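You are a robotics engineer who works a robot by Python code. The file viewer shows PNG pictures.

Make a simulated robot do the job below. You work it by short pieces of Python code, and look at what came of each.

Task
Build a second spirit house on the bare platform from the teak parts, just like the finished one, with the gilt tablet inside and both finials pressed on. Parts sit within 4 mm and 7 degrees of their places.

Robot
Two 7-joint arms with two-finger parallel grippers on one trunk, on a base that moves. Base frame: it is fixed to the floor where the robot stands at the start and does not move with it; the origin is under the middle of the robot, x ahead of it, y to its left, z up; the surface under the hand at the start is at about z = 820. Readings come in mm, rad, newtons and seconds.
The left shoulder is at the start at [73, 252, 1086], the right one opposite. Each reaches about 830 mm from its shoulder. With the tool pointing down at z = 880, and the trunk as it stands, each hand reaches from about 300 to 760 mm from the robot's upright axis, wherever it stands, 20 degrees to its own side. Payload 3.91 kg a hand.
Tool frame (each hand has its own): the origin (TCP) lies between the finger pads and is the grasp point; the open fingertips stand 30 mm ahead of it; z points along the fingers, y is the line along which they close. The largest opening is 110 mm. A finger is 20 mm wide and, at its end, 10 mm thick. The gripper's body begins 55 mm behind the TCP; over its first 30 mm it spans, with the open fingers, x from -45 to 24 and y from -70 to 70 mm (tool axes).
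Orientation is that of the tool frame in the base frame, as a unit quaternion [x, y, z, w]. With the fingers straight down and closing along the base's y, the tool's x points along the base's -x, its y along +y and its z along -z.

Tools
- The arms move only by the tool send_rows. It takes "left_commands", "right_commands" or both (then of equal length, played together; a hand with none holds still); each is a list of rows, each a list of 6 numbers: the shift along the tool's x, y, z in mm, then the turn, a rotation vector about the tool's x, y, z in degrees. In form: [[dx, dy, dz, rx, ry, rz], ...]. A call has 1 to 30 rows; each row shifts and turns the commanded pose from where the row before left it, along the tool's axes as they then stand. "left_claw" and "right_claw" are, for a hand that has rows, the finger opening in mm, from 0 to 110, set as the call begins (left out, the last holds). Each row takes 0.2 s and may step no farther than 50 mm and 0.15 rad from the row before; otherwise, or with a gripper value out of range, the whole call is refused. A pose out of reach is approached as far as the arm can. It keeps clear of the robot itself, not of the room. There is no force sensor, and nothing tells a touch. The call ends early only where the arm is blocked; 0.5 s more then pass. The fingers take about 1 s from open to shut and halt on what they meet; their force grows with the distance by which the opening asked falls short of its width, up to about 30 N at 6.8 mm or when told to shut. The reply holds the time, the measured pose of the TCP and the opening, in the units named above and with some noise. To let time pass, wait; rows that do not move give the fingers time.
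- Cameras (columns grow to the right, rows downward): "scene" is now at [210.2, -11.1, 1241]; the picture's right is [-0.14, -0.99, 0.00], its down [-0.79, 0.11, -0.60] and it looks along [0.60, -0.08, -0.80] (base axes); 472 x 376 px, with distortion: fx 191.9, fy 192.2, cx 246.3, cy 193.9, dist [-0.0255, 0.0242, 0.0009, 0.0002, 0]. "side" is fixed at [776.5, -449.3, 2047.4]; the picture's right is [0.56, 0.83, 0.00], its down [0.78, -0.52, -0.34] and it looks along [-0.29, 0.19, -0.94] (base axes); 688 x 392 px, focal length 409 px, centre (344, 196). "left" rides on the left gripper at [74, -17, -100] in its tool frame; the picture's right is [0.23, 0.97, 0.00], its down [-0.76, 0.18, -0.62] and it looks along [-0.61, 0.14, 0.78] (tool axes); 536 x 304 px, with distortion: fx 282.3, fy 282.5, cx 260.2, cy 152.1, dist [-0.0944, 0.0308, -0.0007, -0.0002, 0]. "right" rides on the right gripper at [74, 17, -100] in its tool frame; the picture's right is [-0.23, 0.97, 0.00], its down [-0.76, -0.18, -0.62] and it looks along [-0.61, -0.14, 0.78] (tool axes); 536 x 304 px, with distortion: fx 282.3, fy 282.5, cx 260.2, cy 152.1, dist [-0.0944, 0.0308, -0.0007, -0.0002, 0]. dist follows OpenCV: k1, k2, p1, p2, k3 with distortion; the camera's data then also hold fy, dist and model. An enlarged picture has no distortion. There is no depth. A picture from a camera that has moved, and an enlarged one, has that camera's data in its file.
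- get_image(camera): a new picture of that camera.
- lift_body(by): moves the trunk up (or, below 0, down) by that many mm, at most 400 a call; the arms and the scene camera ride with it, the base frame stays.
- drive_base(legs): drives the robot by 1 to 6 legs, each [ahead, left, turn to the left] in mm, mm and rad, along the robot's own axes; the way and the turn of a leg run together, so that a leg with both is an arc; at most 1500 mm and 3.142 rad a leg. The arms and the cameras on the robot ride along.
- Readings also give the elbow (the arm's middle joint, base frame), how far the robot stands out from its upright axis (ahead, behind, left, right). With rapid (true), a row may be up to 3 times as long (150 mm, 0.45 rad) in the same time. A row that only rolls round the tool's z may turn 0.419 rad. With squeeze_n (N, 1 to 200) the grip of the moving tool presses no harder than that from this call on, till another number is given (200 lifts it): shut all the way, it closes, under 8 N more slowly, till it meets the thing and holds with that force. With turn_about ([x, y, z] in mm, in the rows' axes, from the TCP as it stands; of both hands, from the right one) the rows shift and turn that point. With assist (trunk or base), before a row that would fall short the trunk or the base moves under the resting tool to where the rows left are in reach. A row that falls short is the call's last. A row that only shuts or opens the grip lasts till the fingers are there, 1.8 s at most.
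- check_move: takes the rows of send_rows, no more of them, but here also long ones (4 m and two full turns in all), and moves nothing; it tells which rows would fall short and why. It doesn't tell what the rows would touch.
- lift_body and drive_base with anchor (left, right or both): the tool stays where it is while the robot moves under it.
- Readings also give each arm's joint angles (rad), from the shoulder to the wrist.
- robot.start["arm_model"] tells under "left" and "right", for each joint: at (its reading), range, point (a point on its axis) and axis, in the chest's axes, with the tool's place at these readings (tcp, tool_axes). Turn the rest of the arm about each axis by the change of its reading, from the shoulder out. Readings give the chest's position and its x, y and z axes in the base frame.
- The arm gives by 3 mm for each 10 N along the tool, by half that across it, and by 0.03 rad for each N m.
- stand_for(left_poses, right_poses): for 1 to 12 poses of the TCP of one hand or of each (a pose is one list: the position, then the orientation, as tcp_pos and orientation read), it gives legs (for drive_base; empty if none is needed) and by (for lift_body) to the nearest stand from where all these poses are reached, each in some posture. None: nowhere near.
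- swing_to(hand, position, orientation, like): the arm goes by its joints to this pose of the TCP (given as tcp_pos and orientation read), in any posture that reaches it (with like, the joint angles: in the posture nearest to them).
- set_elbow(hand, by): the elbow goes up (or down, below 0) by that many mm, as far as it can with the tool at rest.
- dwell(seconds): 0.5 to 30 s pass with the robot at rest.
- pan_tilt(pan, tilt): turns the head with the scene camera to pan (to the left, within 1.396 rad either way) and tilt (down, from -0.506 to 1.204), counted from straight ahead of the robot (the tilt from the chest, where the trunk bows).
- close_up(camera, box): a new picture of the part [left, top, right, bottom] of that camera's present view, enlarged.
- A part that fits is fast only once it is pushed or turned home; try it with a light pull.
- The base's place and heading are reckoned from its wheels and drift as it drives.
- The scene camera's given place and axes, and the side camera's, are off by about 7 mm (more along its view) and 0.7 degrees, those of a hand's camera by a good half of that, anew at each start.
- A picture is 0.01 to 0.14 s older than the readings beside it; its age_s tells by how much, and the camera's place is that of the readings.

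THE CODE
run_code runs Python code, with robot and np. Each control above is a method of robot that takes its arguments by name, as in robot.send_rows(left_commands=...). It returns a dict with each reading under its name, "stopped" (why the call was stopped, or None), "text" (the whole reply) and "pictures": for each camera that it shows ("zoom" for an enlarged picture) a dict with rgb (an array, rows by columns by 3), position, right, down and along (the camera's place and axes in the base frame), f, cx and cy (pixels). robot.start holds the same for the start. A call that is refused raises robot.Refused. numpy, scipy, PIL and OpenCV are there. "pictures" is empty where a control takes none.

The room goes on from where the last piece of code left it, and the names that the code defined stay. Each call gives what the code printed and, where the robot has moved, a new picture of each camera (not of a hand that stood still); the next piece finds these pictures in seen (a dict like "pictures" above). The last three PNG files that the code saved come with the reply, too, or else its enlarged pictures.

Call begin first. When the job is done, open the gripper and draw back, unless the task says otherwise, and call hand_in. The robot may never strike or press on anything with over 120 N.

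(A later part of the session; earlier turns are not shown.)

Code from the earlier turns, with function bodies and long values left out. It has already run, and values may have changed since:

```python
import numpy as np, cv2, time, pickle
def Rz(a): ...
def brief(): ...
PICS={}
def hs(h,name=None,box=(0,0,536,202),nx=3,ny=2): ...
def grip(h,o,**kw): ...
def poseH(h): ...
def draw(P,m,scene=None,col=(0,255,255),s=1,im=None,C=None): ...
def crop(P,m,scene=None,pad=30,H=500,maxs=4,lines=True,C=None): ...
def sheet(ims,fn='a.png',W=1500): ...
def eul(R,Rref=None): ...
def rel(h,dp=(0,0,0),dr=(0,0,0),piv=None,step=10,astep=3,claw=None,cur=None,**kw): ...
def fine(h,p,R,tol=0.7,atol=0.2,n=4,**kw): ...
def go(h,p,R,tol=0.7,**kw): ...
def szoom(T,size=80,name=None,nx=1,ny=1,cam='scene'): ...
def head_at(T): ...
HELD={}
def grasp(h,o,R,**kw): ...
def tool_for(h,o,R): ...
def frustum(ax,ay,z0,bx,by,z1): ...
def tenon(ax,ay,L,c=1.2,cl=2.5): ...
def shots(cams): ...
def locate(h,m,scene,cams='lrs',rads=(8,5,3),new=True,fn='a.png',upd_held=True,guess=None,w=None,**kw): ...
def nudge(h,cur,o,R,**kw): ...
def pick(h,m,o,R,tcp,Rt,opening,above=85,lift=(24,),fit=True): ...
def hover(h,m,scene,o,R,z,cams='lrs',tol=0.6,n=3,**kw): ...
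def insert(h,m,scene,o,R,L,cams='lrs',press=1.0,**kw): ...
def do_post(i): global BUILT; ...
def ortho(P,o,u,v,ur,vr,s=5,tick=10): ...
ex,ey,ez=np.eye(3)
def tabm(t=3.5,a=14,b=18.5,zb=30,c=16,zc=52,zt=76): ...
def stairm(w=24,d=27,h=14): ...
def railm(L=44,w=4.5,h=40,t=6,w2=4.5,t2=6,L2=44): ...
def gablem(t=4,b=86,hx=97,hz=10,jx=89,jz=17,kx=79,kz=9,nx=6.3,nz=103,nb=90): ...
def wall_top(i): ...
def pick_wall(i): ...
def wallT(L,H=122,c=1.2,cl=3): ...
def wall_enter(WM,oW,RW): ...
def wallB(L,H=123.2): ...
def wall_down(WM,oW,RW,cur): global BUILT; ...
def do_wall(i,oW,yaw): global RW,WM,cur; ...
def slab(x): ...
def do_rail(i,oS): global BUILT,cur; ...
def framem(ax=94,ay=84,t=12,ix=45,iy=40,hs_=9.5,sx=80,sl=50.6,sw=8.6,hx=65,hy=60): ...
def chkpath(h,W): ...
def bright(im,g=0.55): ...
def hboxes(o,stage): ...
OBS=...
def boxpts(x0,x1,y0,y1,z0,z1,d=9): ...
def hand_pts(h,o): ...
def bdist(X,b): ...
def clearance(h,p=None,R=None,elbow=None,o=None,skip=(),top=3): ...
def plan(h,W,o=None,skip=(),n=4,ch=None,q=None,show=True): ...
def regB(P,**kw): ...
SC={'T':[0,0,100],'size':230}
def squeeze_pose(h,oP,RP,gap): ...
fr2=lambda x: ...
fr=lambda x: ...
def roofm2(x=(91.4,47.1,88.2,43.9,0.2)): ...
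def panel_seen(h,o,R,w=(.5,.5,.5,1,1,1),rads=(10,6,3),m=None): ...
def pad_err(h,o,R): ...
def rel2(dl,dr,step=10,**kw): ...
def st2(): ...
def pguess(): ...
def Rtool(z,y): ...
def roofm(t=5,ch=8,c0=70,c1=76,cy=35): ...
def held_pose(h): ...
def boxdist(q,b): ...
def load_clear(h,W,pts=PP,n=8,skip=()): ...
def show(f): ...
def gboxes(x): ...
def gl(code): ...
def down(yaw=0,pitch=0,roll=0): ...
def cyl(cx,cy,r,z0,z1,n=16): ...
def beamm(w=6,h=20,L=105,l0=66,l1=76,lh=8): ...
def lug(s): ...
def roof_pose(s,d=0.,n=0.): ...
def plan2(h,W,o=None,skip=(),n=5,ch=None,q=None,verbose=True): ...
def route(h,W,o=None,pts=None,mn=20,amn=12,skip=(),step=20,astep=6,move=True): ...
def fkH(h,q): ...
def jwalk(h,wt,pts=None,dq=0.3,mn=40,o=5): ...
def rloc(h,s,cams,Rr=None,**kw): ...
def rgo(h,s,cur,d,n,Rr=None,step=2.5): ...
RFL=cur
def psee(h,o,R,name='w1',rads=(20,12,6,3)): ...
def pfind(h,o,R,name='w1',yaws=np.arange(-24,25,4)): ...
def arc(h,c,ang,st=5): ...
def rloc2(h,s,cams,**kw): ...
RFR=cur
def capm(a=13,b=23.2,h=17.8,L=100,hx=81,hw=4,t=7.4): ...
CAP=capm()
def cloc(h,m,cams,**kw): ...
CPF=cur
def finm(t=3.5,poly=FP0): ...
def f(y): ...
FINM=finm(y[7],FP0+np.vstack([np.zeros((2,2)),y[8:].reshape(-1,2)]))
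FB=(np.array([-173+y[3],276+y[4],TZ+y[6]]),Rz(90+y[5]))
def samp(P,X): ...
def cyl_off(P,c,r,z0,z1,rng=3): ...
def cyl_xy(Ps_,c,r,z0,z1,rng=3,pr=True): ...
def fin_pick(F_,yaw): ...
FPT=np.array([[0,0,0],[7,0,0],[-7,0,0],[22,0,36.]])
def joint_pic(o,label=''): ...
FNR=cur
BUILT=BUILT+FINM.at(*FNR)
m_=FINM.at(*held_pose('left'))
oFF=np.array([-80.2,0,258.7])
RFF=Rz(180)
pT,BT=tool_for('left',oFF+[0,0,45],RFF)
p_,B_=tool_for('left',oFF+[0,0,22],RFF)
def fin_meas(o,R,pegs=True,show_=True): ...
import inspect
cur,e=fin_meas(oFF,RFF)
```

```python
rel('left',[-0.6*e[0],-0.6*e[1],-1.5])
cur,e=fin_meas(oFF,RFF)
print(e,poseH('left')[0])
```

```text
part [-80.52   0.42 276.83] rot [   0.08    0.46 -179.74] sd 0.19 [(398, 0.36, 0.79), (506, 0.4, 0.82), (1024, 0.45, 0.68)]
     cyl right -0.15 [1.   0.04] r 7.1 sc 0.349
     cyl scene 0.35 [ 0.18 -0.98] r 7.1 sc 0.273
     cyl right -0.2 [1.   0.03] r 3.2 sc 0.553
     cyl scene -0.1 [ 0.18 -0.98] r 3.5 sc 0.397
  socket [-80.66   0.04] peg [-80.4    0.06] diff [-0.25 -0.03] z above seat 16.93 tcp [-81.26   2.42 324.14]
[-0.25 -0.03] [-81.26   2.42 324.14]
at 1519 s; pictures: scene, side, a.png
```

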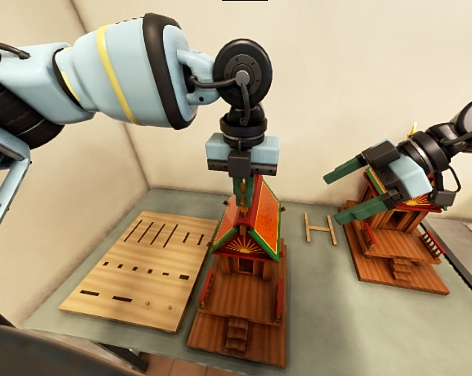

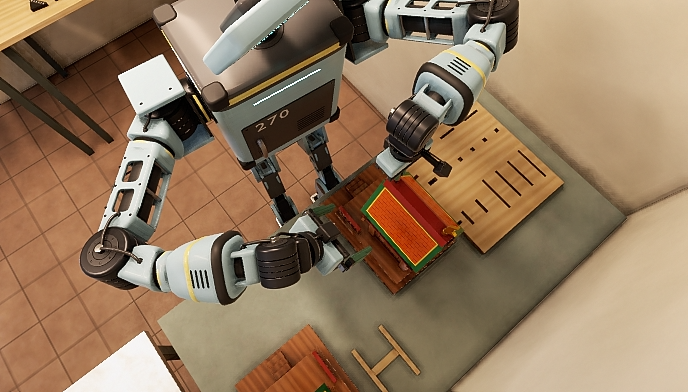

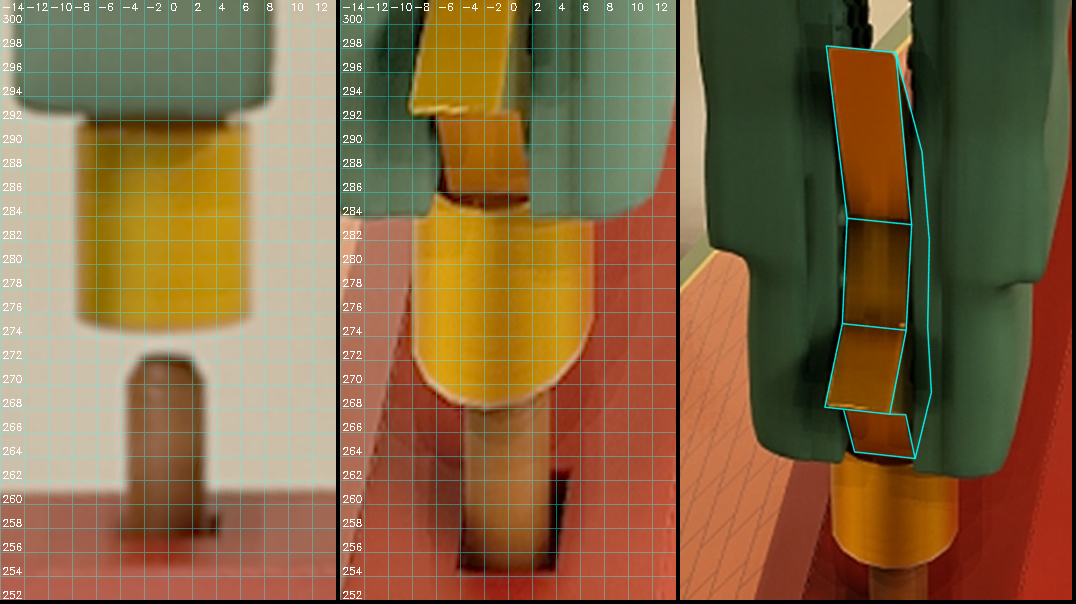

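```python
rel('left',[0.1,0,-7],step=1)
cur,e=fin_meas(oFF,RFF,pegs=False)
print(e,poseH('left')[0])
```

```text
part [-78.87   0.54 269.37] rot [ -0.45  -0.68 179.52] sd 0.21 [(394, 0.37, 0.8), (501, 0.42, 0.81), (1033, 0.5, 0.7)]
     cyl right -0.8 [1.   0.03] r 7.1 sc 0.385
     cyl scene -0.35 [ 0.18 -0.98] r 7.3 sc 0.229
  socket [-79.68   0.74] peg [-80.2   0. ] diff [0.52 0.74] z above seat 9.47 tcp [-80.61   0.85 317.64]
[0.52 0.74] [-80.61   0.85 317.64]
at 1521 s; pictures: scene, left, side, a.png
```

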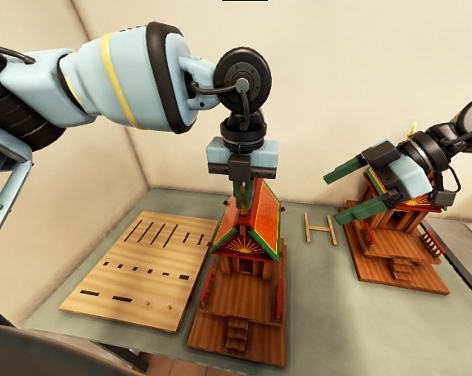

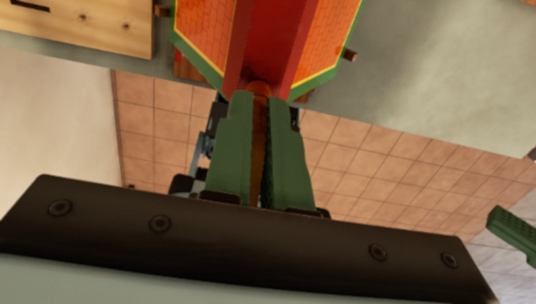

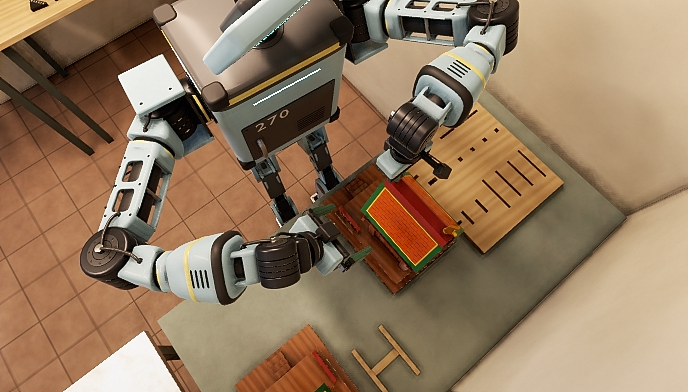

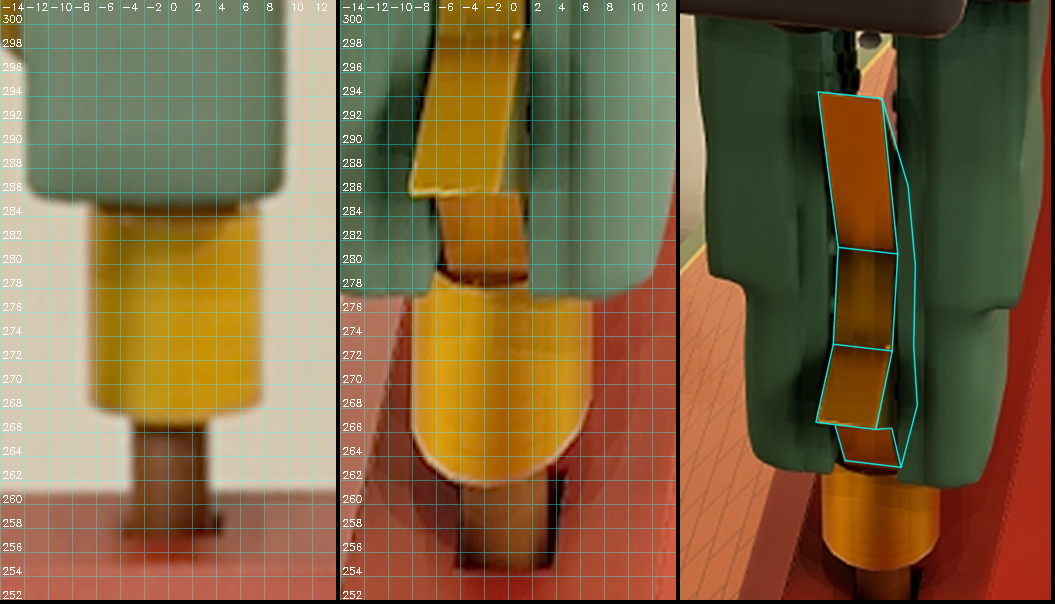

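```python
rel('left',[-0.2,-0.2,-5],step=1)
cur,e=fin_meas(oFF,RFF,pegs=False)
print(e,poseH('left')[0])
```

```text
part [-79.64   0.42 263.79] rot [   0.57    0.68 -179.81] sd 0.16 [(387, 0.35, 0.81), (506, 0.45, 0.79), (1001, 0.47, 0.7)]
     cyl right -0.85 [1.   0.03] r 7.1 sc 0.413
     cyl scene -0.25 [ 0.18 -0.98] r 7.2 sc 0.273
  socket [-80.5    0.52] peg [-80.2   0. ] diff [-0.3   0.52] z above seat 3.89 tcp [-82.14   1.7  311.34]
[-0.3   0.52] [-82.14   1.7  311.34]
at 1523 s; pictures: scene, left, side, a.png
```

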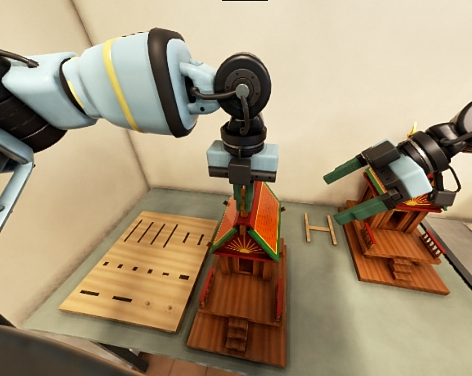

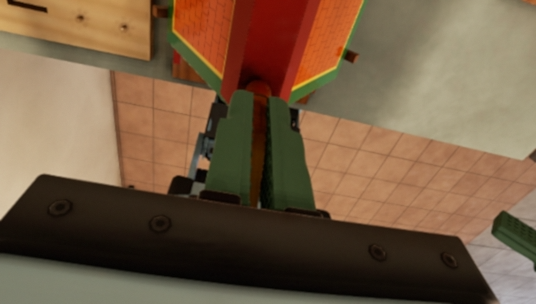

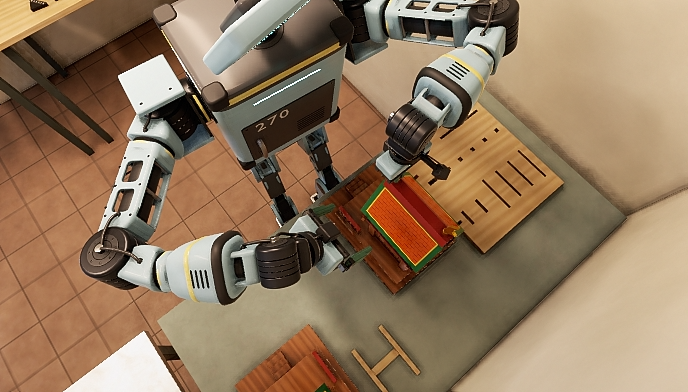

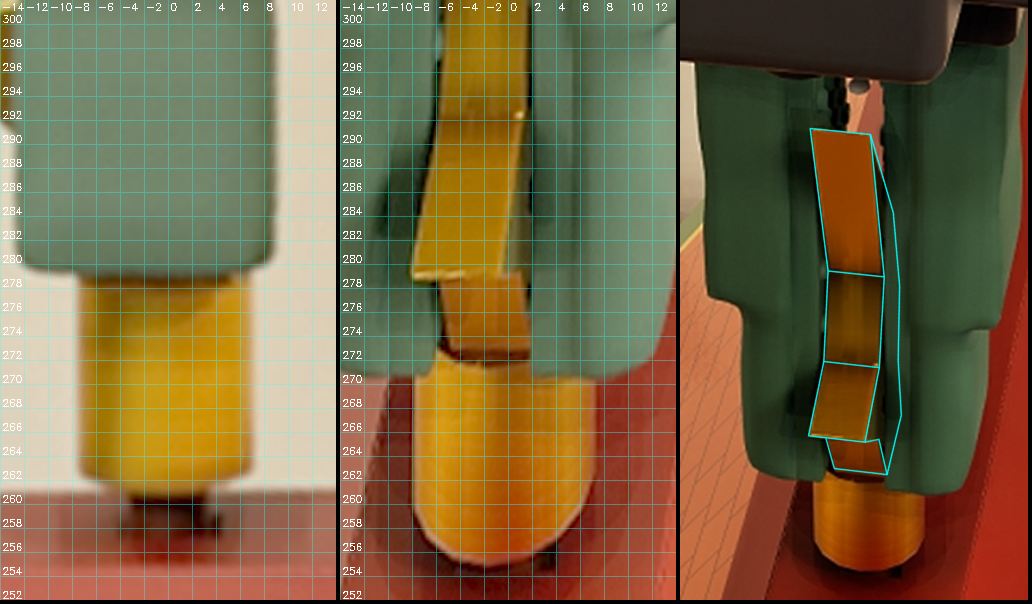

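```python
ims=[]
rel('left',[0,0,-3.9],step=1)
print(poseH('left')[0]); ims.append(joint_pic(oFF,'seat'))
for i in range(3):
    rel('left',[0,0,-3.1],step=1)
    print(poseH('left')[0]); ims.append(joint_pic(oFF,'press%d'%(i+1)))
sheet(ims)
```

```text
[-82.52   0.83 309.74]
seat tcp [-82.51   0.93 309.74] 6.6
[-82.66   0.44 308.24]
press1 tcp [-82.66   0.39 308.19] 6.6
[-82.61   0.94 308.04]
press2 tcp [-82.72   0.85 308.04] 6.6
[-83.13   0.79 307.94]
press3 tcp [-83.03   0.78 307.94] 6.6
at 1531 s; pictures: scene, left, side, a.png
```

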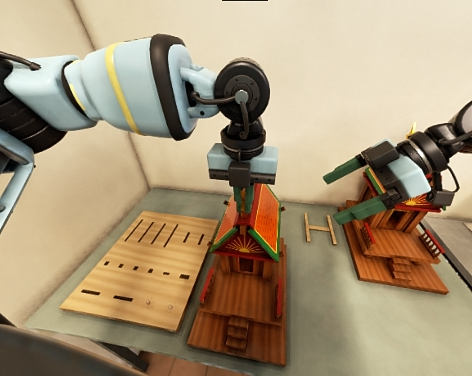

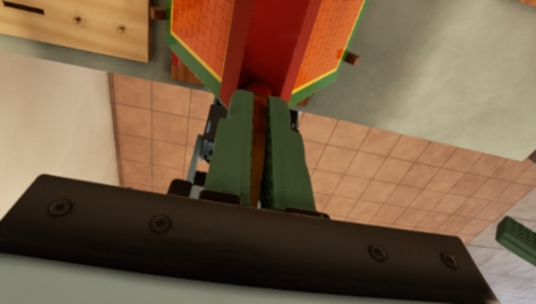

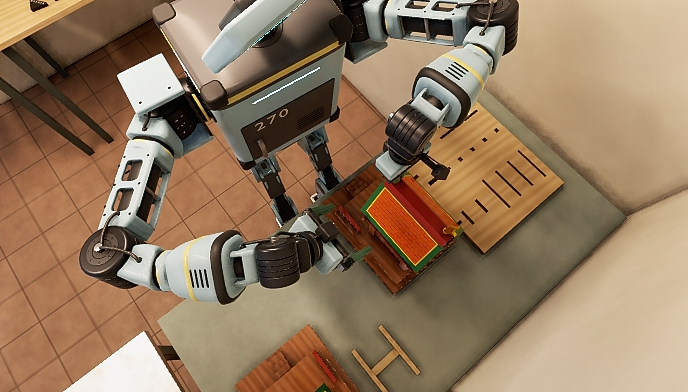

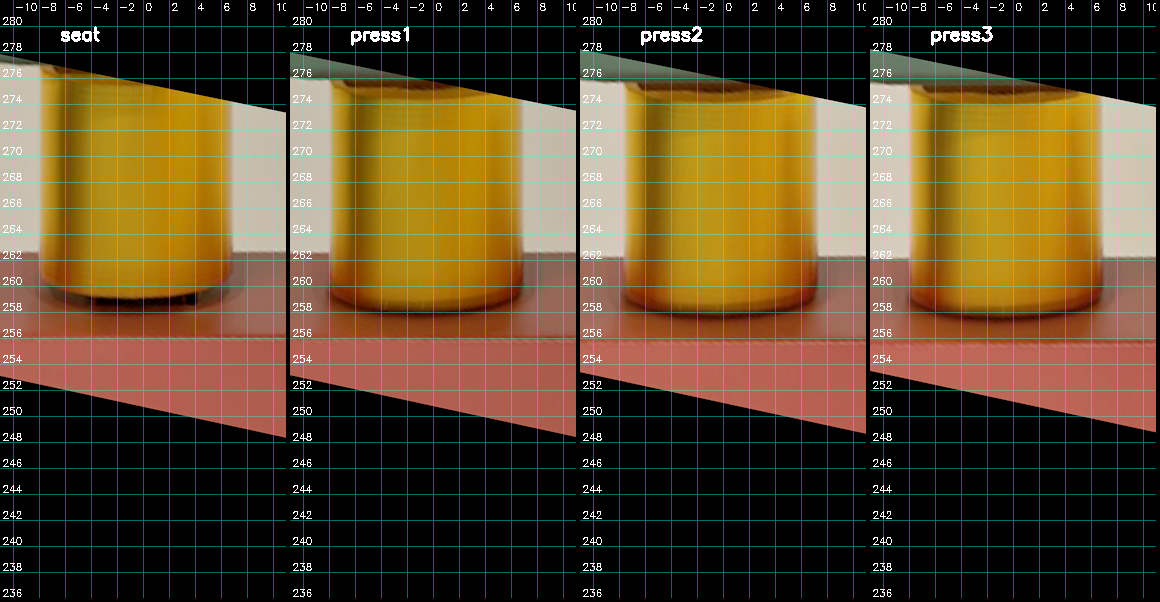

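```python
ims=[]
rel('left',[0,0,9.8],step=2)
print(poseH('left')[0]); ims.append(joint_pic(oFF,'neutral'))
rel('left',[0,0,1.5],step=1)
print(poseH('left')[0]); ims.append(joint_pic(oFF,'+1.5'))
rel('left',[0,0,1.5],step=1)
print(poseH('left')[0]); ims.append(joint_pic(oFF,'+3'))
sheet(ims)
```

```text
[-82.3    2.11 309.84]
neutral tcp [-82.16   2.   309.64] 6.6
[-82.12   1.9  310.34]
+1.5 tcp [-81.67   2.41 310.59] 6.6
[-81.22   1.81 311.44]
+3 tcp [-81.53   1.74 311.64] 6.6
at 1537 s; pictures: scene, left, side, a.png
```

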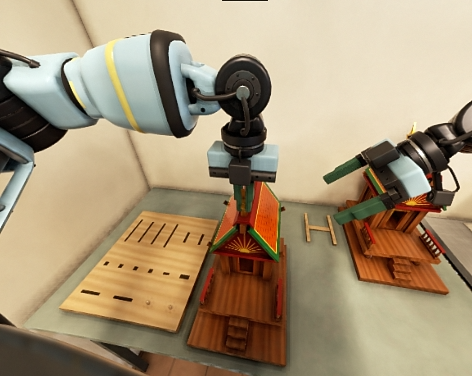

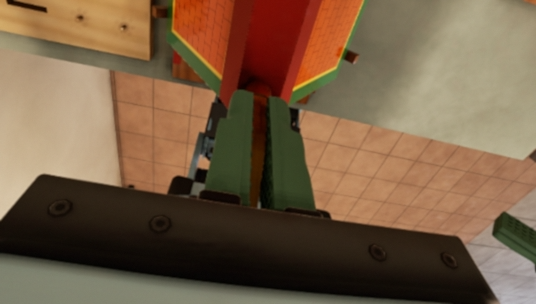

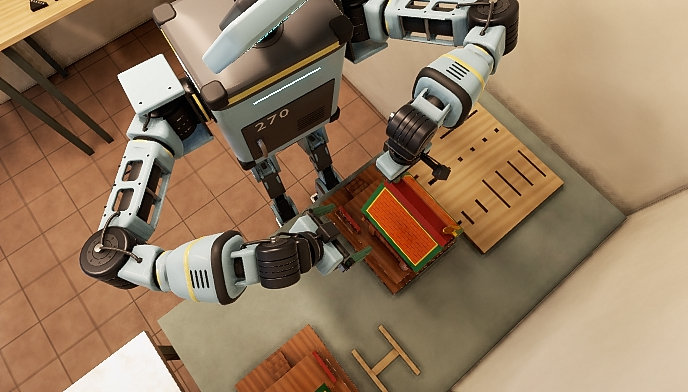

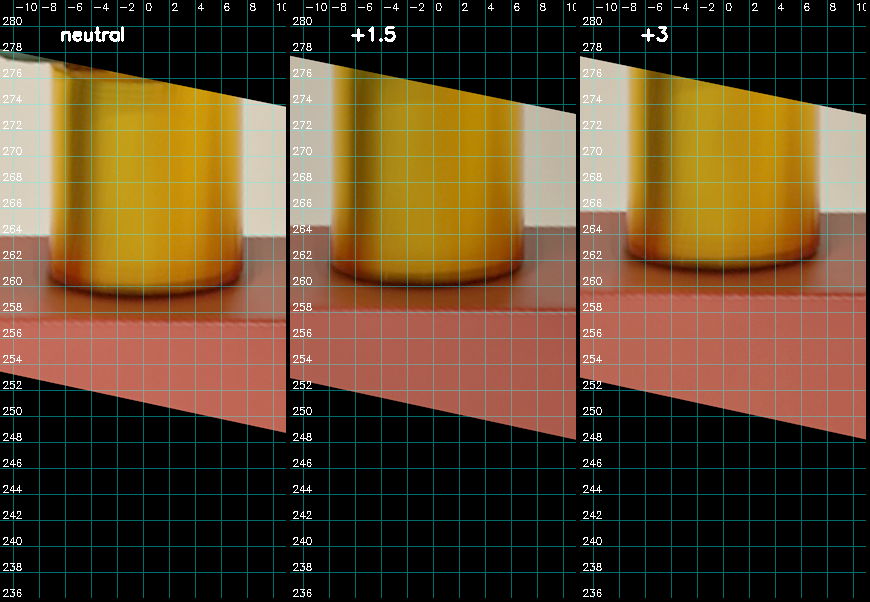

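```python
ims=[]
rel('left',[0,0,-4.5],step=1)
print(poseH('left')[0]); ims.append(joint_pic(oFF,'down4.5'))
rel('left',[0,0,-4.0],step=1)
print(poseH('left')[0]); ims.append(joint_pic(oFF,'down8.5'))
rel('left',[0,0,3],step=1)
print(poseH('left')[0]); ims.append(joint_pic(oFF,'eased'))
sheet(ims)
```

```text
[-80.9    0.98 307.94]
down4.5 tcp [-80.86   0.87 307.84] 6.6
[-81.12   0.8  307.74]
down8.5 tcp [-81.13   0.7  307.74] 6.6
[-81.32   0.81 307.84]
eased tcp [-81.32   0.81 307.84] 6.6
at 1543 s; pictures: scene, left, side, a.png
```

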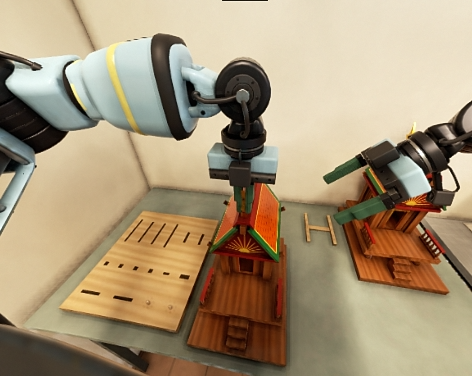

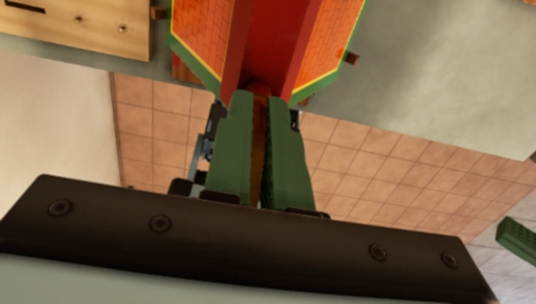

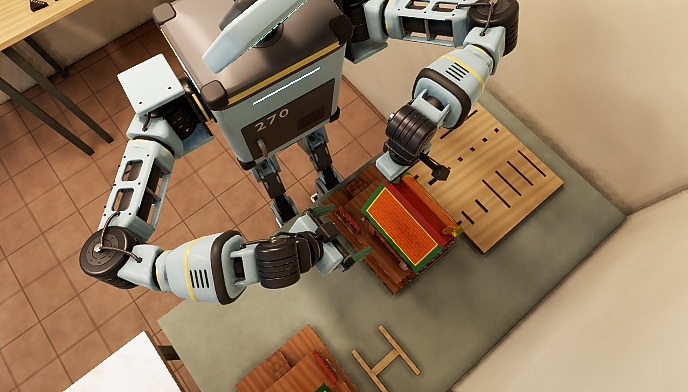

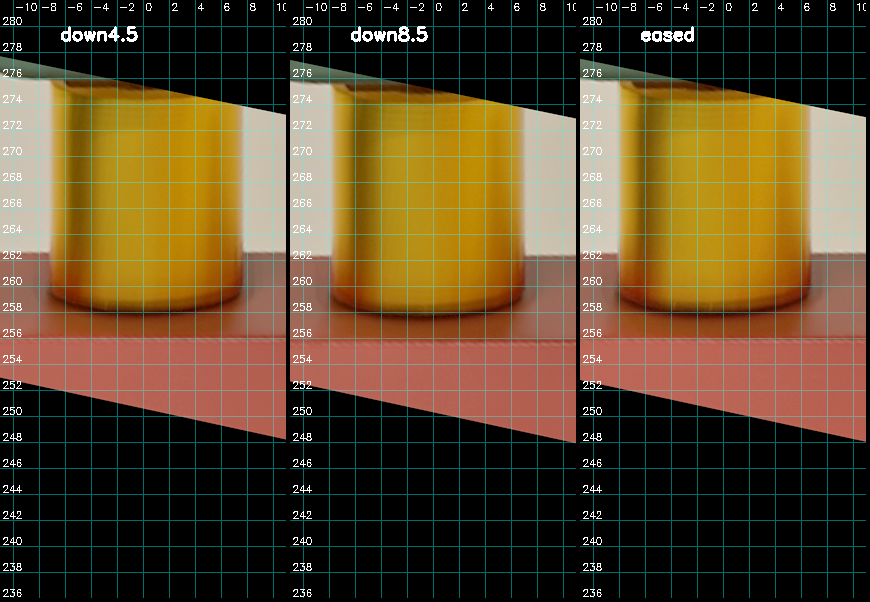

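```python
ims=[]
grip('left',30)
ims.append(joint_pic(oFF,'open'))
rel('left',[0,0,20],step=4)
rel('left',[0,0,60],step=10)
print(poseH('left'))
ims.append(joint_pic(oFF,'free'))
sheet(ims)
print(type(OBS), list(OBS.keys()) if isinstance(OBS,dict) else len(OBS))
for k in list(OBS)[-4:]:
    print(k, OBS[k] if isinstance(OBS,dict) else '')
print(HELD)
```

```text
open tcp [-81.42   1.83 306.54] 29.7
(array([-82.87,   1.37, 386.04]), array([[ 1., -0.,  0.],
       [-0., -1.,  0.],
       [ 0., -0., -1.]]))
free tcp [-82.87   1.37 386.09] 29.7
<class 'dict'> ['fin', 'mine', 'table', 'wall', 'tray', 'stand', 'g_rear', 'g_front', 'ridge', 'roofL', 'roofR', 'fin_rear']
ridge [array([-105.,  105.,  -24.,   24.,  217.,  259.]), array([-85., -77.,  -4.,   4., 259., 274.]), array([ 77.,  85.,  -4.,   4., 259., 274.])]
roofL [array([-106.,  106.,    0.,   88.,  135.,  160.]), array([-106.,  106.,    0.,   76.,  135.,  178.]), array([-106.,  106.,    0.,   63.,  135.,  196.]), array([-106.,  106.,    0.,   51.,  135.,  213.]), array([-106.,  106.,    0.,   38.,  135.,  231.]), array([-106.,  106.,    0.,   26.,  135.,  247.])]
roofR [array([-106.,  106.,  -88.,    0.,  135.,  160.]), array([-106.,  106.,  -76.,    0.,  135.,  178.]), array([-106.,  106.,  -63.,    0.,  135.,  196.]), array([-106.,  106.,  -51.,    0.,  135.,  213.]), array([-106.,  106.,  -38.,    0.,  135.,  231.]), array([-106.,  106.,  -26.,    0.,  135.,  247.])]
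fin_rear [array([ 72., 106.,  -8.,   8., 258., 340.])]
{'left': (array([ 1.  ,  0.  , 46.56]), array([[-1.,  0., -0.],
       [ 0.,  1.,  0.],
       [ 0.,  0., -1.]])), 'right': (array([ 0.28, -0.19, 10.38]), array([[ 1.  ,  0.  ,  0.01],
       [ 0.  , -1.  , -0.  ],
       [ 0.01,  0.  , -1.  ]]))}
at 1548 s; pictures: scene, left, side, a.png
```

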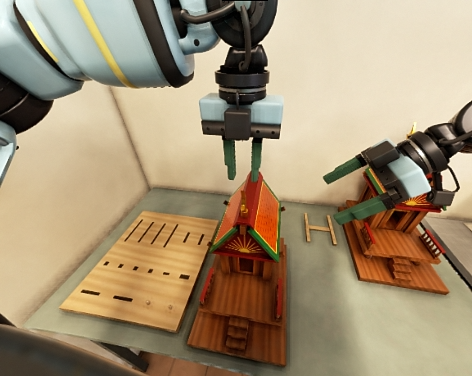

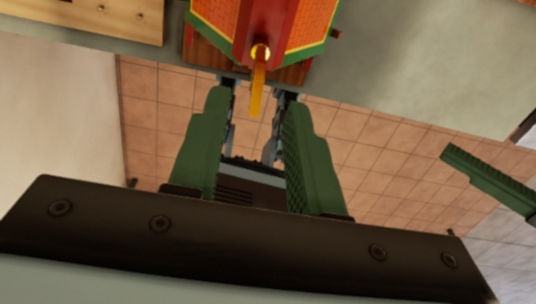

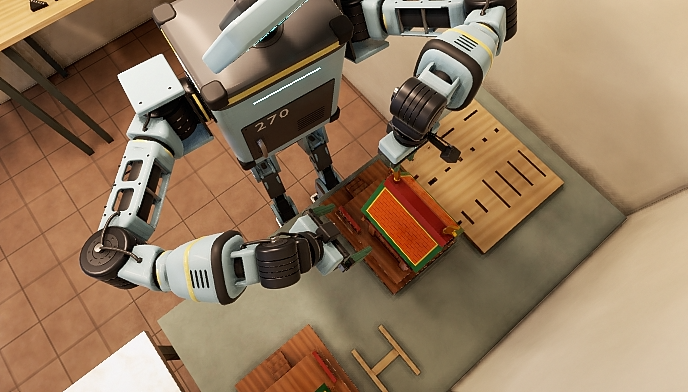

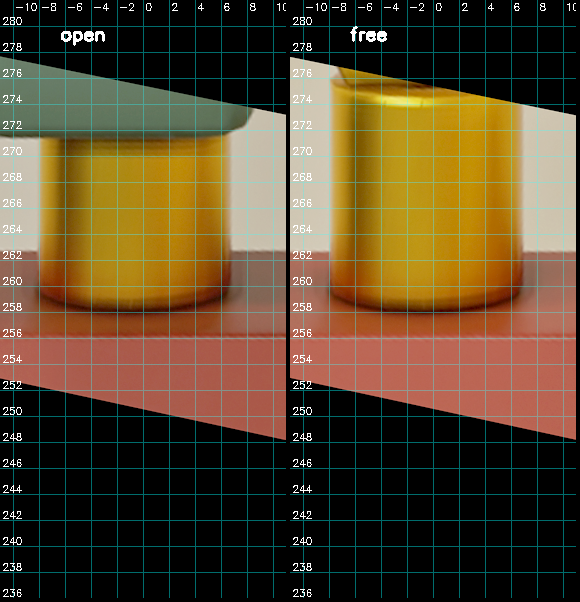

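```python
OBS['fin_front']=[np.array([-106.,-72,-8,8,258,340])]
r_=route('left',[(np.array([-60,130,390.]),down(180,0)),(np.array([-20,230,320.]),down(220,30))],o=30)
print(r_ if not isinstance(r_,dict) else r_.get('stopped'))
print(poseH('left'))
FNF=cloc(None,FINM,'lrs',guess=(oFF,RFF),w=(.3,.3,.3,.2,.2,.2))
print(FNF); print(FNR)
```

```text
[-60. 130. 390.] err 0.0 q [ 2.26  0.83 -1.59  1.8  -1.12  1.84  1.14] elb [-206.  385.  484.] [(16, 'finger', 'fin_front'), (82, 'finger', 'ridge')]
[-20. 230. 320.] err 0.0 q [ 2.08  0.99 -1.72  1.43 -0.88  1.88  1.38] elb [-220.  424.  426.] [(113, 'finger', 'fin_front'), (117, 'body', 'fin_front')]
None
(array([-18.55, 231.45, 320.24]), array([[ 0.66,  0.64, -0.38],
       [ 0.56, -0.77, -0.32],
       [-0.5 ,  0.  , -0.87]]))
   part [-79.95   0.19 259.84] rot [   0.22    0.06 -179.57] sd 0.15 [(769, 0.38, 0.81), (547, 0.41, 0.82), (1086, 0.58, 0.7)]
(array([-79.95,   0.19, 259.84]), array([[-1.  ,  0.01, -0.  ],
       [-0.01, -1.  , -0.  ],
       [-0.  , -0.  ,  1.  ]]))
(array([ 81.76,   0.08, 260.17]), array([[ 1.  , -0.01, -0.01],
       [ 0.01,  1.  , -0.  ],
       [ 0.01,  0.  ,  1.  ]]))
at 1553 s; pictures: scene, left, side, 6983_zoom.png, 6984_zoom.png, 6985_zoom.png
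```

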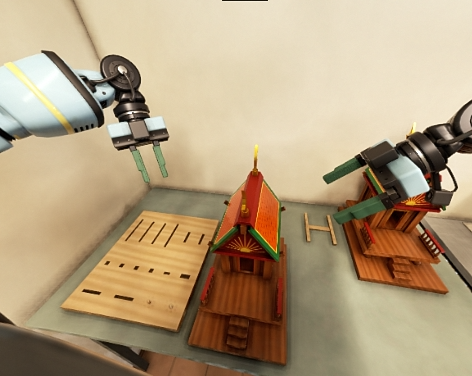

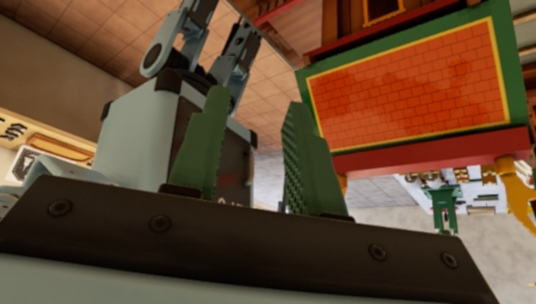

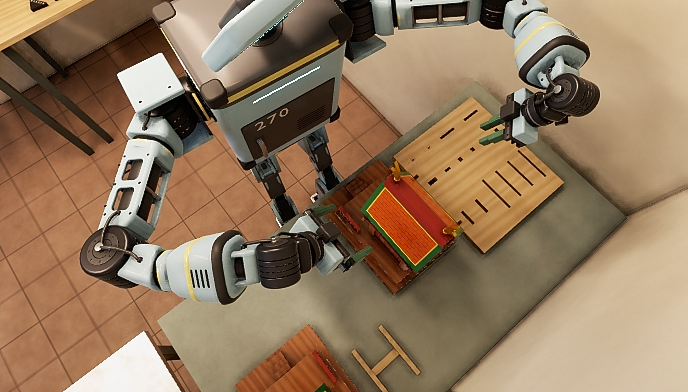

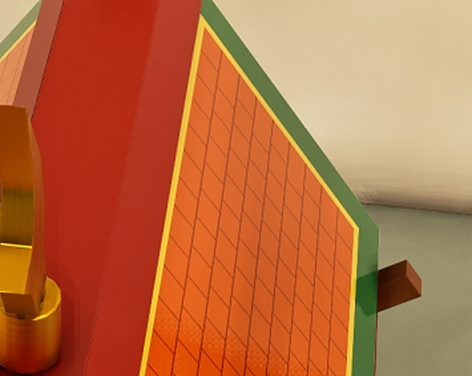

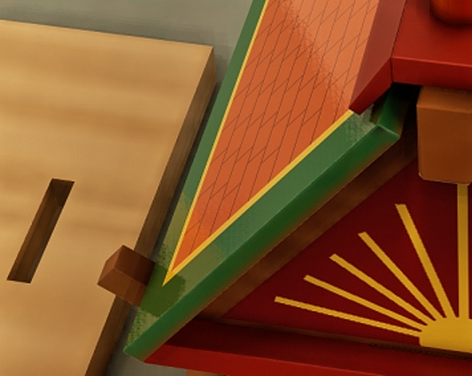

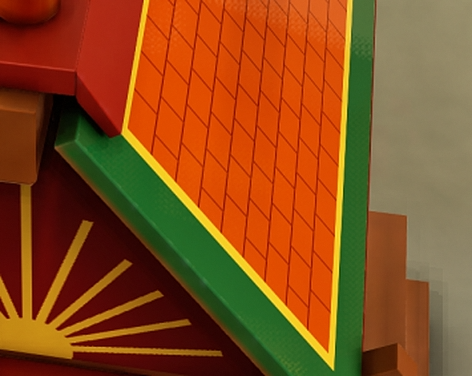

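```python
print('old cap',CPF[0]); 
try:
    c_=cloc(None,CAP,'lrs',guess=CPF)
except Exception as ex: print('cap',ex)
print('old RFL',RFL[0],eul(RFL[1]))
try:
    a_=rloc(None,1,'ls',guess=RFL)
except Exception as ex: print('rfl',ex)
print('old RFR',RFR[0],eul(RFR[1]))
try:
    b_=rloc(None,-1,'rs',guess=RFR)
except Exception as ex: print('rfr',ex)
print('old FNR',FNR[0])
try:
    d_=cloc(None,FINM,'lrs',guess=FNR,w=(.3,.3,.3,.2,.2,.2))
except Exception as ex: print('fnr',ex)
import inspect
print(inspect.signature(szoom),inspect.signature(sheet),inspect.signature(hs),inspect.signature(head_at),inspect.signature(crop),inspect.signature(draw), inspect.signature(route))
from PIL import Image
Image.fromarray(robot.get_image(camera='right')['pictures']['right']['rgb']).save('a.png')
```

```text
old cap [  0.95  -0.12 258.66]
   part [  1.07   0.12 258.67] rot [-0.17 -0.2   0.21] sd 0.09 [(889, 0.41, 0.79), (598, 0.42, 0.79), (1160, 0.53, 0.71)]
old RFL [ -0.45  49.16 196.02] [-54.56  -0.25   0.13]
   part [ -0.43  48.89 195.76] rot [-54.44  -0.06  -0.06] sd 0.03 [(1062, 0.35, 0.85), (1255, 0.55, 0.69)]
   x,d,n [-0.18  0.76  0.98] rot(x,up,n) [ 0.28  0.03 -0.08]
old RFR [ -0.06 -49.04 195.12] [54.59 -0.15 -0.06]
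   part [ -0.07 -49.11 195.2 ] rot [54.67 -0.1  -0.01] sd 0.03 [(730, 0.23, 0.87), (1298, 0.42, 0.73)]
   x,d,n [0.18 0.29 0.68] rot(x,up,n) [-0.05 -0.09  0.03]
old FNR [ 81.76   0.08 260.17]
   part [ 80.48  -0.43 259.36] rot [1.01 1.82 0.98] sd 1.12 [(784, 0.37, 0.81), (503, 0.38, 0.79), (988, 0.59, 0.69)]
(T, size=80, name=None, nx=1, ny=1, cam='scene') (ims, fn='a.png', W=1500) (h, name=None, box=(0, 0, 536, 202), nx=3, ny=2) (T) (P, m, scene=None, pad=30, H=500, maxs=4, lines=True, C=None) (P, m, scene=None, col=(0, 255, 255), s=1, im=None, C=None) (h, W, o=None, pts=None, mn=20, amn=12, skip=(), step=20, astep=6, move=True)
at 1553 s; pictures: a.png
```

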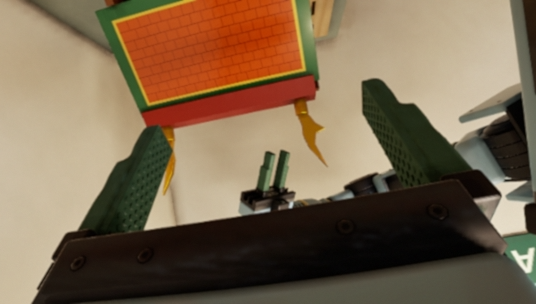

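```python
r_=route('right',[(np.array([5,-190,325.]),down(-270,47))],o=110)
print(poseH('right'))
d_=cloc(None,FINM,'rs',guess=FNR,w=(.3,.3,.3,.2,.2,.2))
d2_=cloc(None,FINM,'rs',guess=FNF,w=(.3,.3,.3,.2,.2,.2))
P=hs('right')
print(type(P), P.keys() if isinstance(P,dict) else '')
sheet([P['rgb']] if isinstance(P,dict) else [P])
```

```text
[   5. -190.  325.] err 0.0 q [ 1.84  0.62 -1.47  1.47 -0.87  1.19  2.26] elb [-235. -514.  398.] [(145, 'finger', 'ridge'), (145, 'finger', 'roofR')]
(array([   7.07, -190.77,  324.34]), array([[-0.  , -1.  , -0.01],
       [-0.68, -0.01,  0.74],
       [-0.74,  0.01, -0.68]]))
   part [ 76.48 -16.58 262.69] rot [ -2.68   0.14 -15.45] sd 3.45 [(463, 0.36, 0.8), (983, 0.55, 0.7)]
   part [-79.84   0.33 259.67] rot [   0.04    0.28 -179.95] sd 0.14 [(498, 0.46, 0.81), (1083, 0.52, 0.72)]
<class 'dict'> dict_keys(['position', 'right', 'down', 'along', 'rgb', 'valid', 'f', 'cx', 'cy', 'cam', 'base', 'tcps', 'open', 'tcp', 'q', 'HF'])
at 1554 s; pictures: scene, right, side, a.png
```

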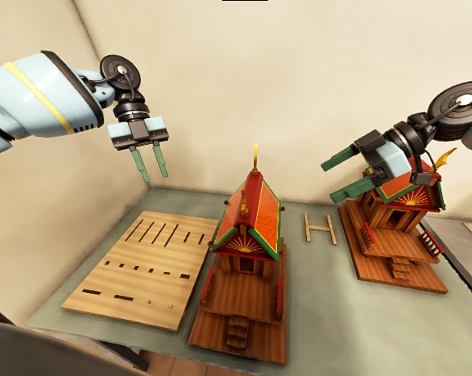

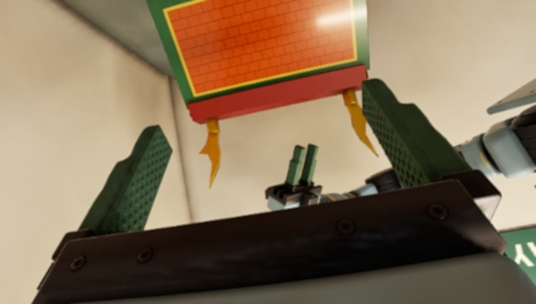

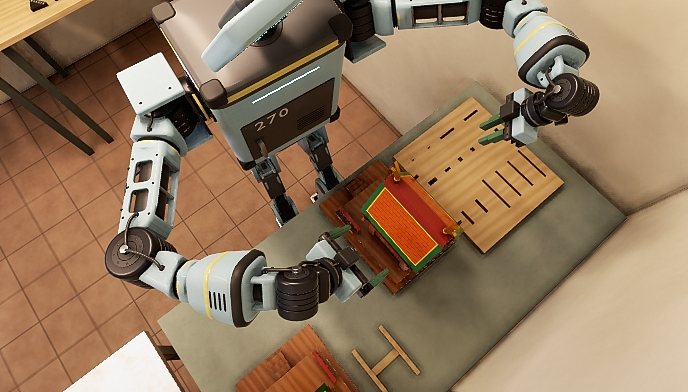

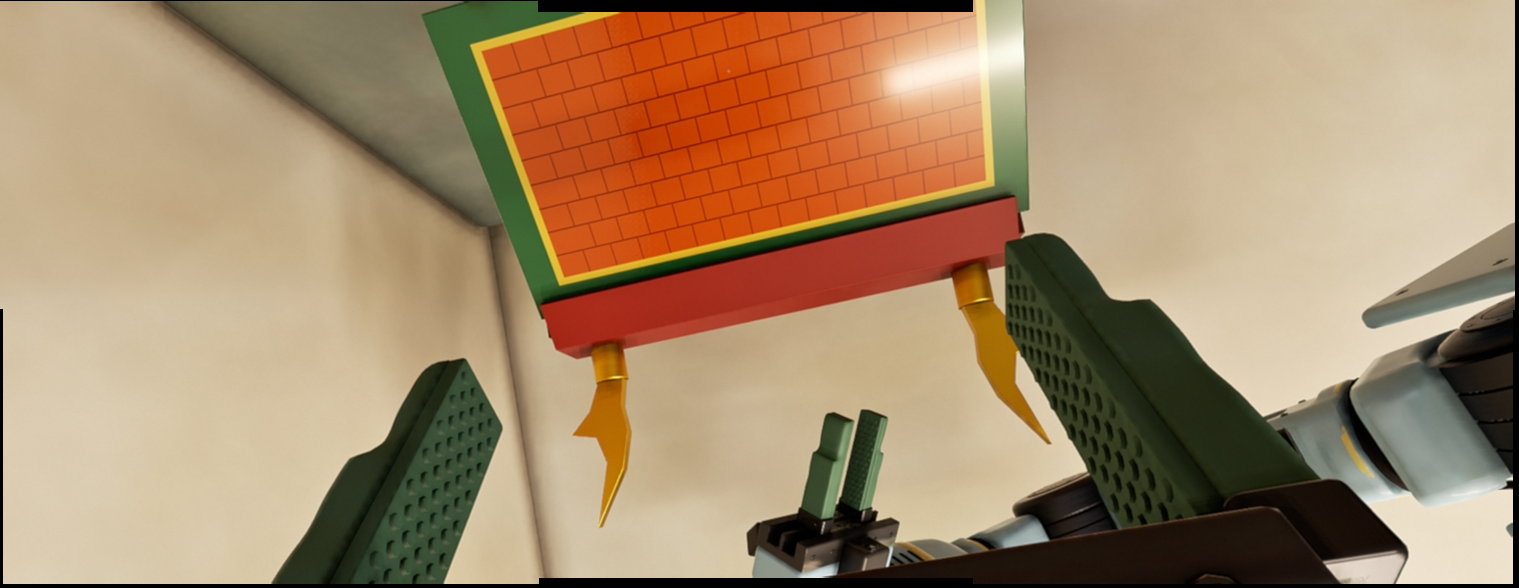

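```python
print(SC)
SC['T']=np.array([82,0,290.])
d_=cloc(None,FINM,'rs',guess=FNR,w=(.3,.3,.3,.2,.2,.2))
print(d_[0],eul(d_[1]))
im1=joint_pic(np.array([81.5,0,258.7]),'rear')
im2=joint_pic(oFF,'front')
sheet([im1,im2])
```

```text
{'T': [-80, 0, 255], 'size': 90}
   part [ 82.05   0.08 260.14] rot [ 0.3  -0.92  0.02] sd 0.18 [(492, 0.42, 0.79), (492, 0.29, 0.78)]
[ 82.05   0.08 260.14] [ 0.3  -0.92  0.02]
rear tcp [-18.29 231.02 320.24] 29.7
front tcp [-18.28 231.12 320.24] 29.7
at 1556 s; pictures: scene, side, a.png
```

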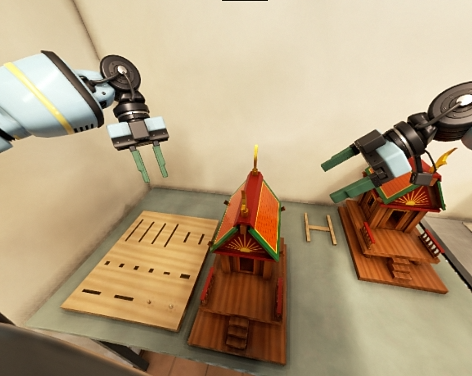

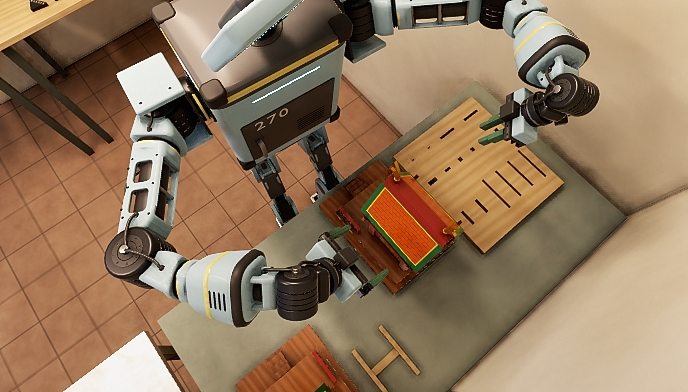

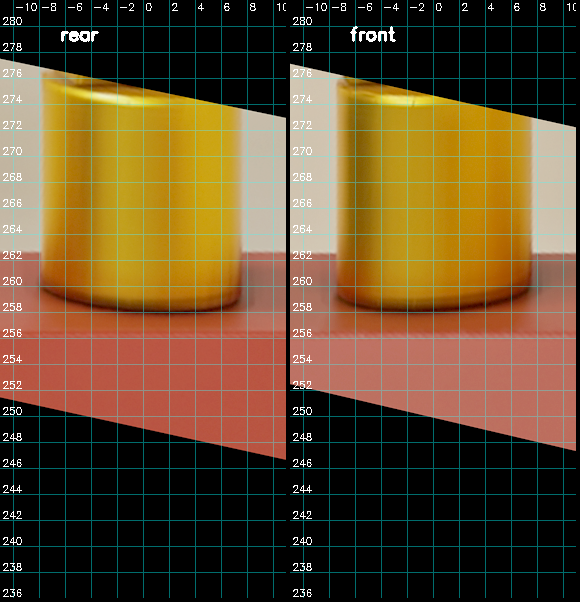

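```python
r_=route('right',[(np.array([-100,-260,370.]),down(-270,40)),(np.array([-230,-380,370.]),down(-250,25))],o=110)
print(poseH('right'))
head_at([60,-230,150])
A=szoom([-20,0,140],size=260,nx=2,ny=2)
B=szoom([237,-488,140],size=260,nx=2,ny=2)
sheet([A['rgb'],B['rgb']],W=2000)
```

```text
[-100. -260.  370.] err 0.0 q [ 1.99  0.92 -1.45  1.84 -0.86  1.31  2.43] elb [-314. -585.  424.] [(163, 'finger', 'ridge'), (164, 'finger', 'roofR')]
[-230. -380.  370.] err 0.0 q [ 2.08  1.26 -1.38  2.08 -0.79  1.76  2.14] elb [-416. -635.  411.] [(242, 'body', 'fin'), (246, 'finger', 'fin_front')]
(array([-233.23, -379.84,  370.34]), array([[ 0.3 , -0.94, -0.14],
       [-0.86, -0.33,  0.39],
       [-0.42,  0.  , -0.91]]))
at 1562 s; pictures: scene, right, side, a.png
```

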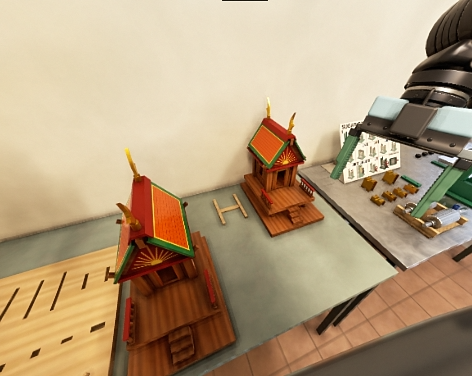

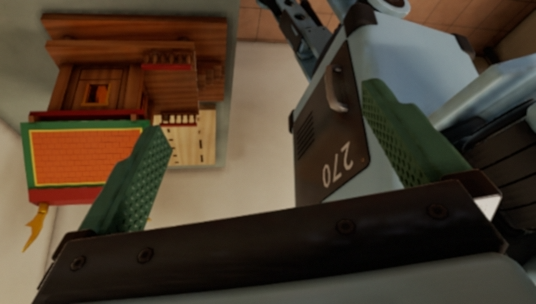

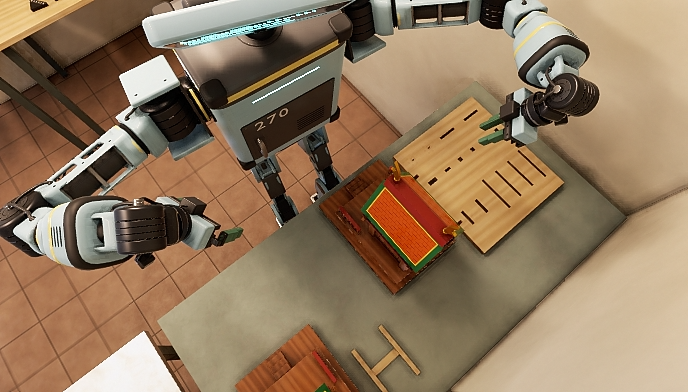

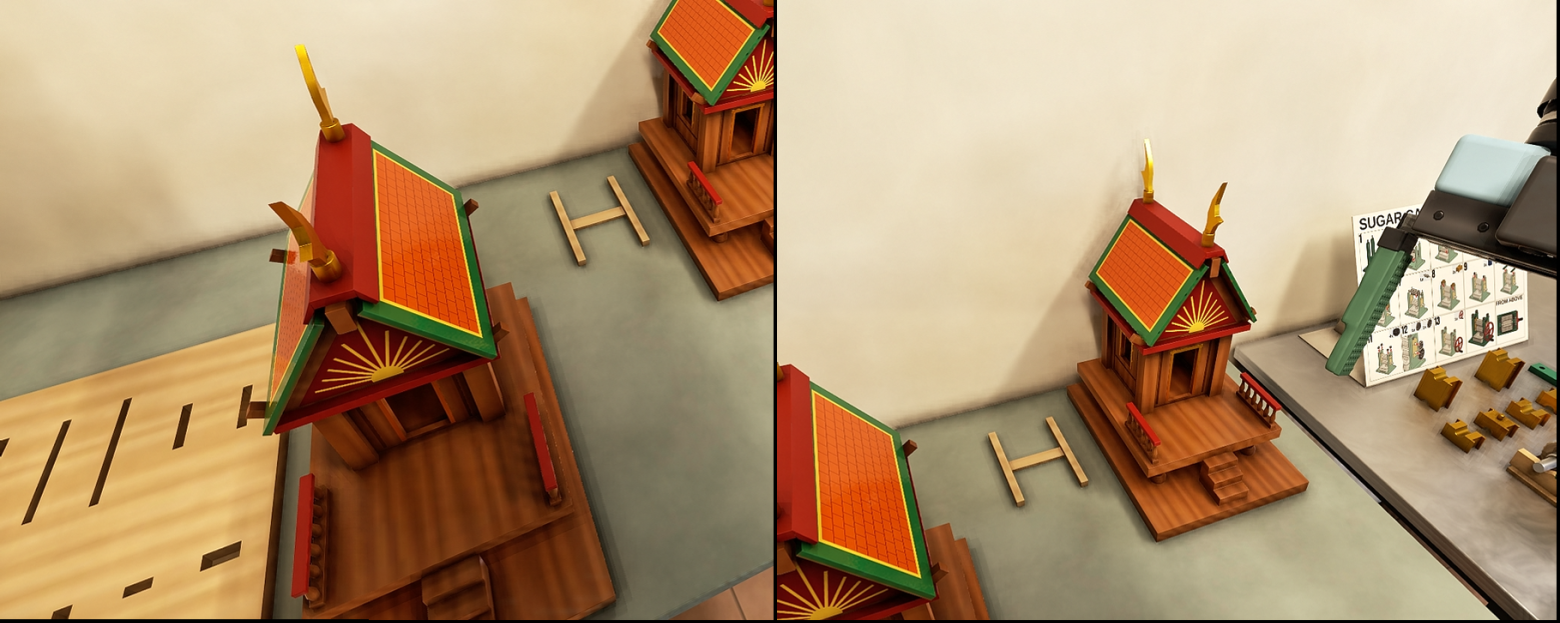

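```python
A=szoom([0,0,280],size=130,nx=2,ny=2)
B=szoom([257,-488,280],size=130,nx=2,ny=2)
sheet([A['rgb'],B['rgb']],W=2000)
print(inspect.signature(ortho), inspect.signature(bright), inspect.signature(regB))
print(type(BUILT), len(BUILT))
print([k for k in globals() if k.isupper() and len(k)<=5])
```

```text
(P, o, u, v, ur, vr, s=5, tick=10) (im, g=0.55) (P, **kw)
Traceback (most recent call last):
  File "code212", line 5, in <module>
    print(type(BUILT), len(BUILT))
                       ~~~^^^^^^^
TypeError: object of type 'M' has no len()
at 1562 s; pictures: a.png
```

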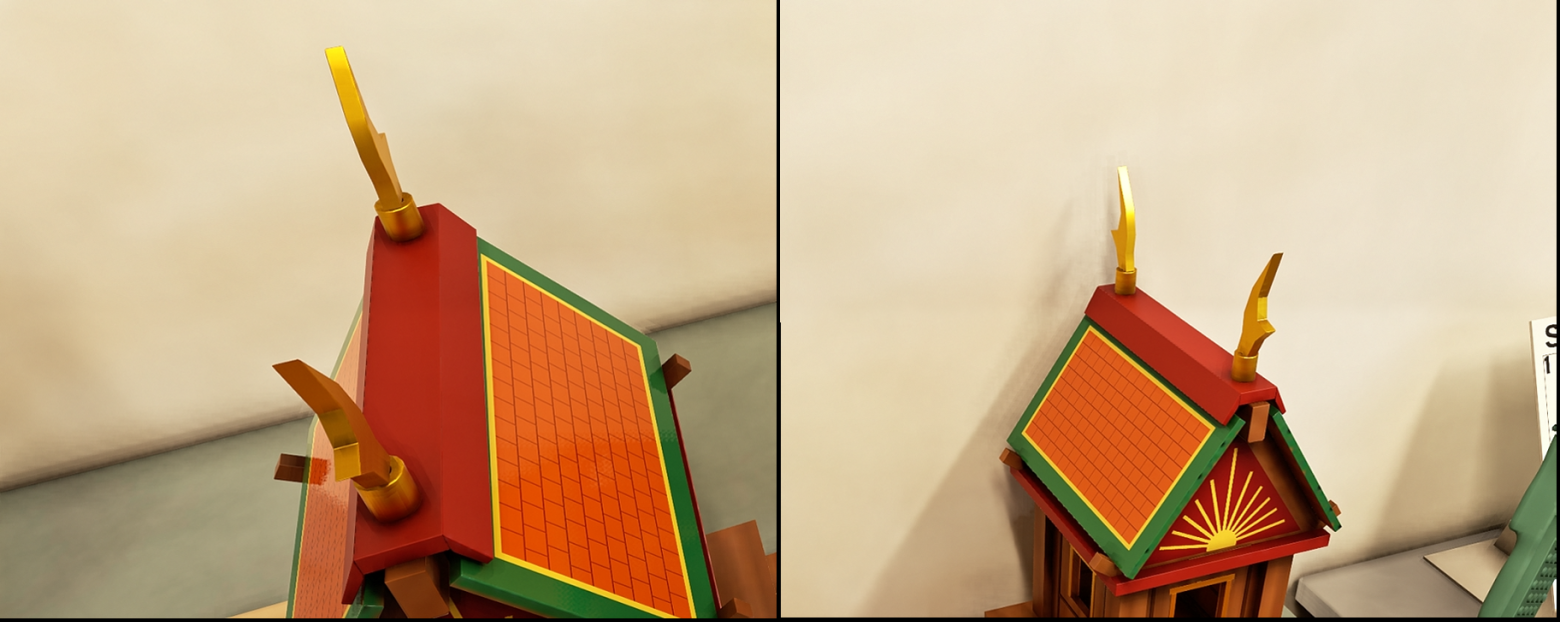

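```python
r_=route('right',[(np.array([-120,-290,280.]),down(-270,40)),(np.array([-20,-200,95.]),down(-270,47))],o=110)
print(poseH('right'))
P=hs('right')
sheet([bright(P['rgb'])],W=2000)
```

```text
[-120. -290.  280.] err 0.0 q [ 1.81  1.07 -1.48  1.99 -0.97  1.21  2.33] elb [-349. -613.  379.] [(199, 'finger', 'g_front'), (203, 'finger', 'roofR')]
[ -20. -200.   95.] err 0.0 q [ 1.43  0.68 -1.57  1.55 -1.06  0.9   2.03] elb [-255. -530.  283.] [(80, 'finger', 'mine'), (90, 'finger', 'g_front')]
(array([ -18.03, -202.01,   95.74]), array([[-0.  , -1.  ,  0.  ],
       [-0.68,  0.  ,  0.73],
       [-0.73,  0.  , -0.68]]))
at 1567 s; pictures: scene, right, side, a.png
```

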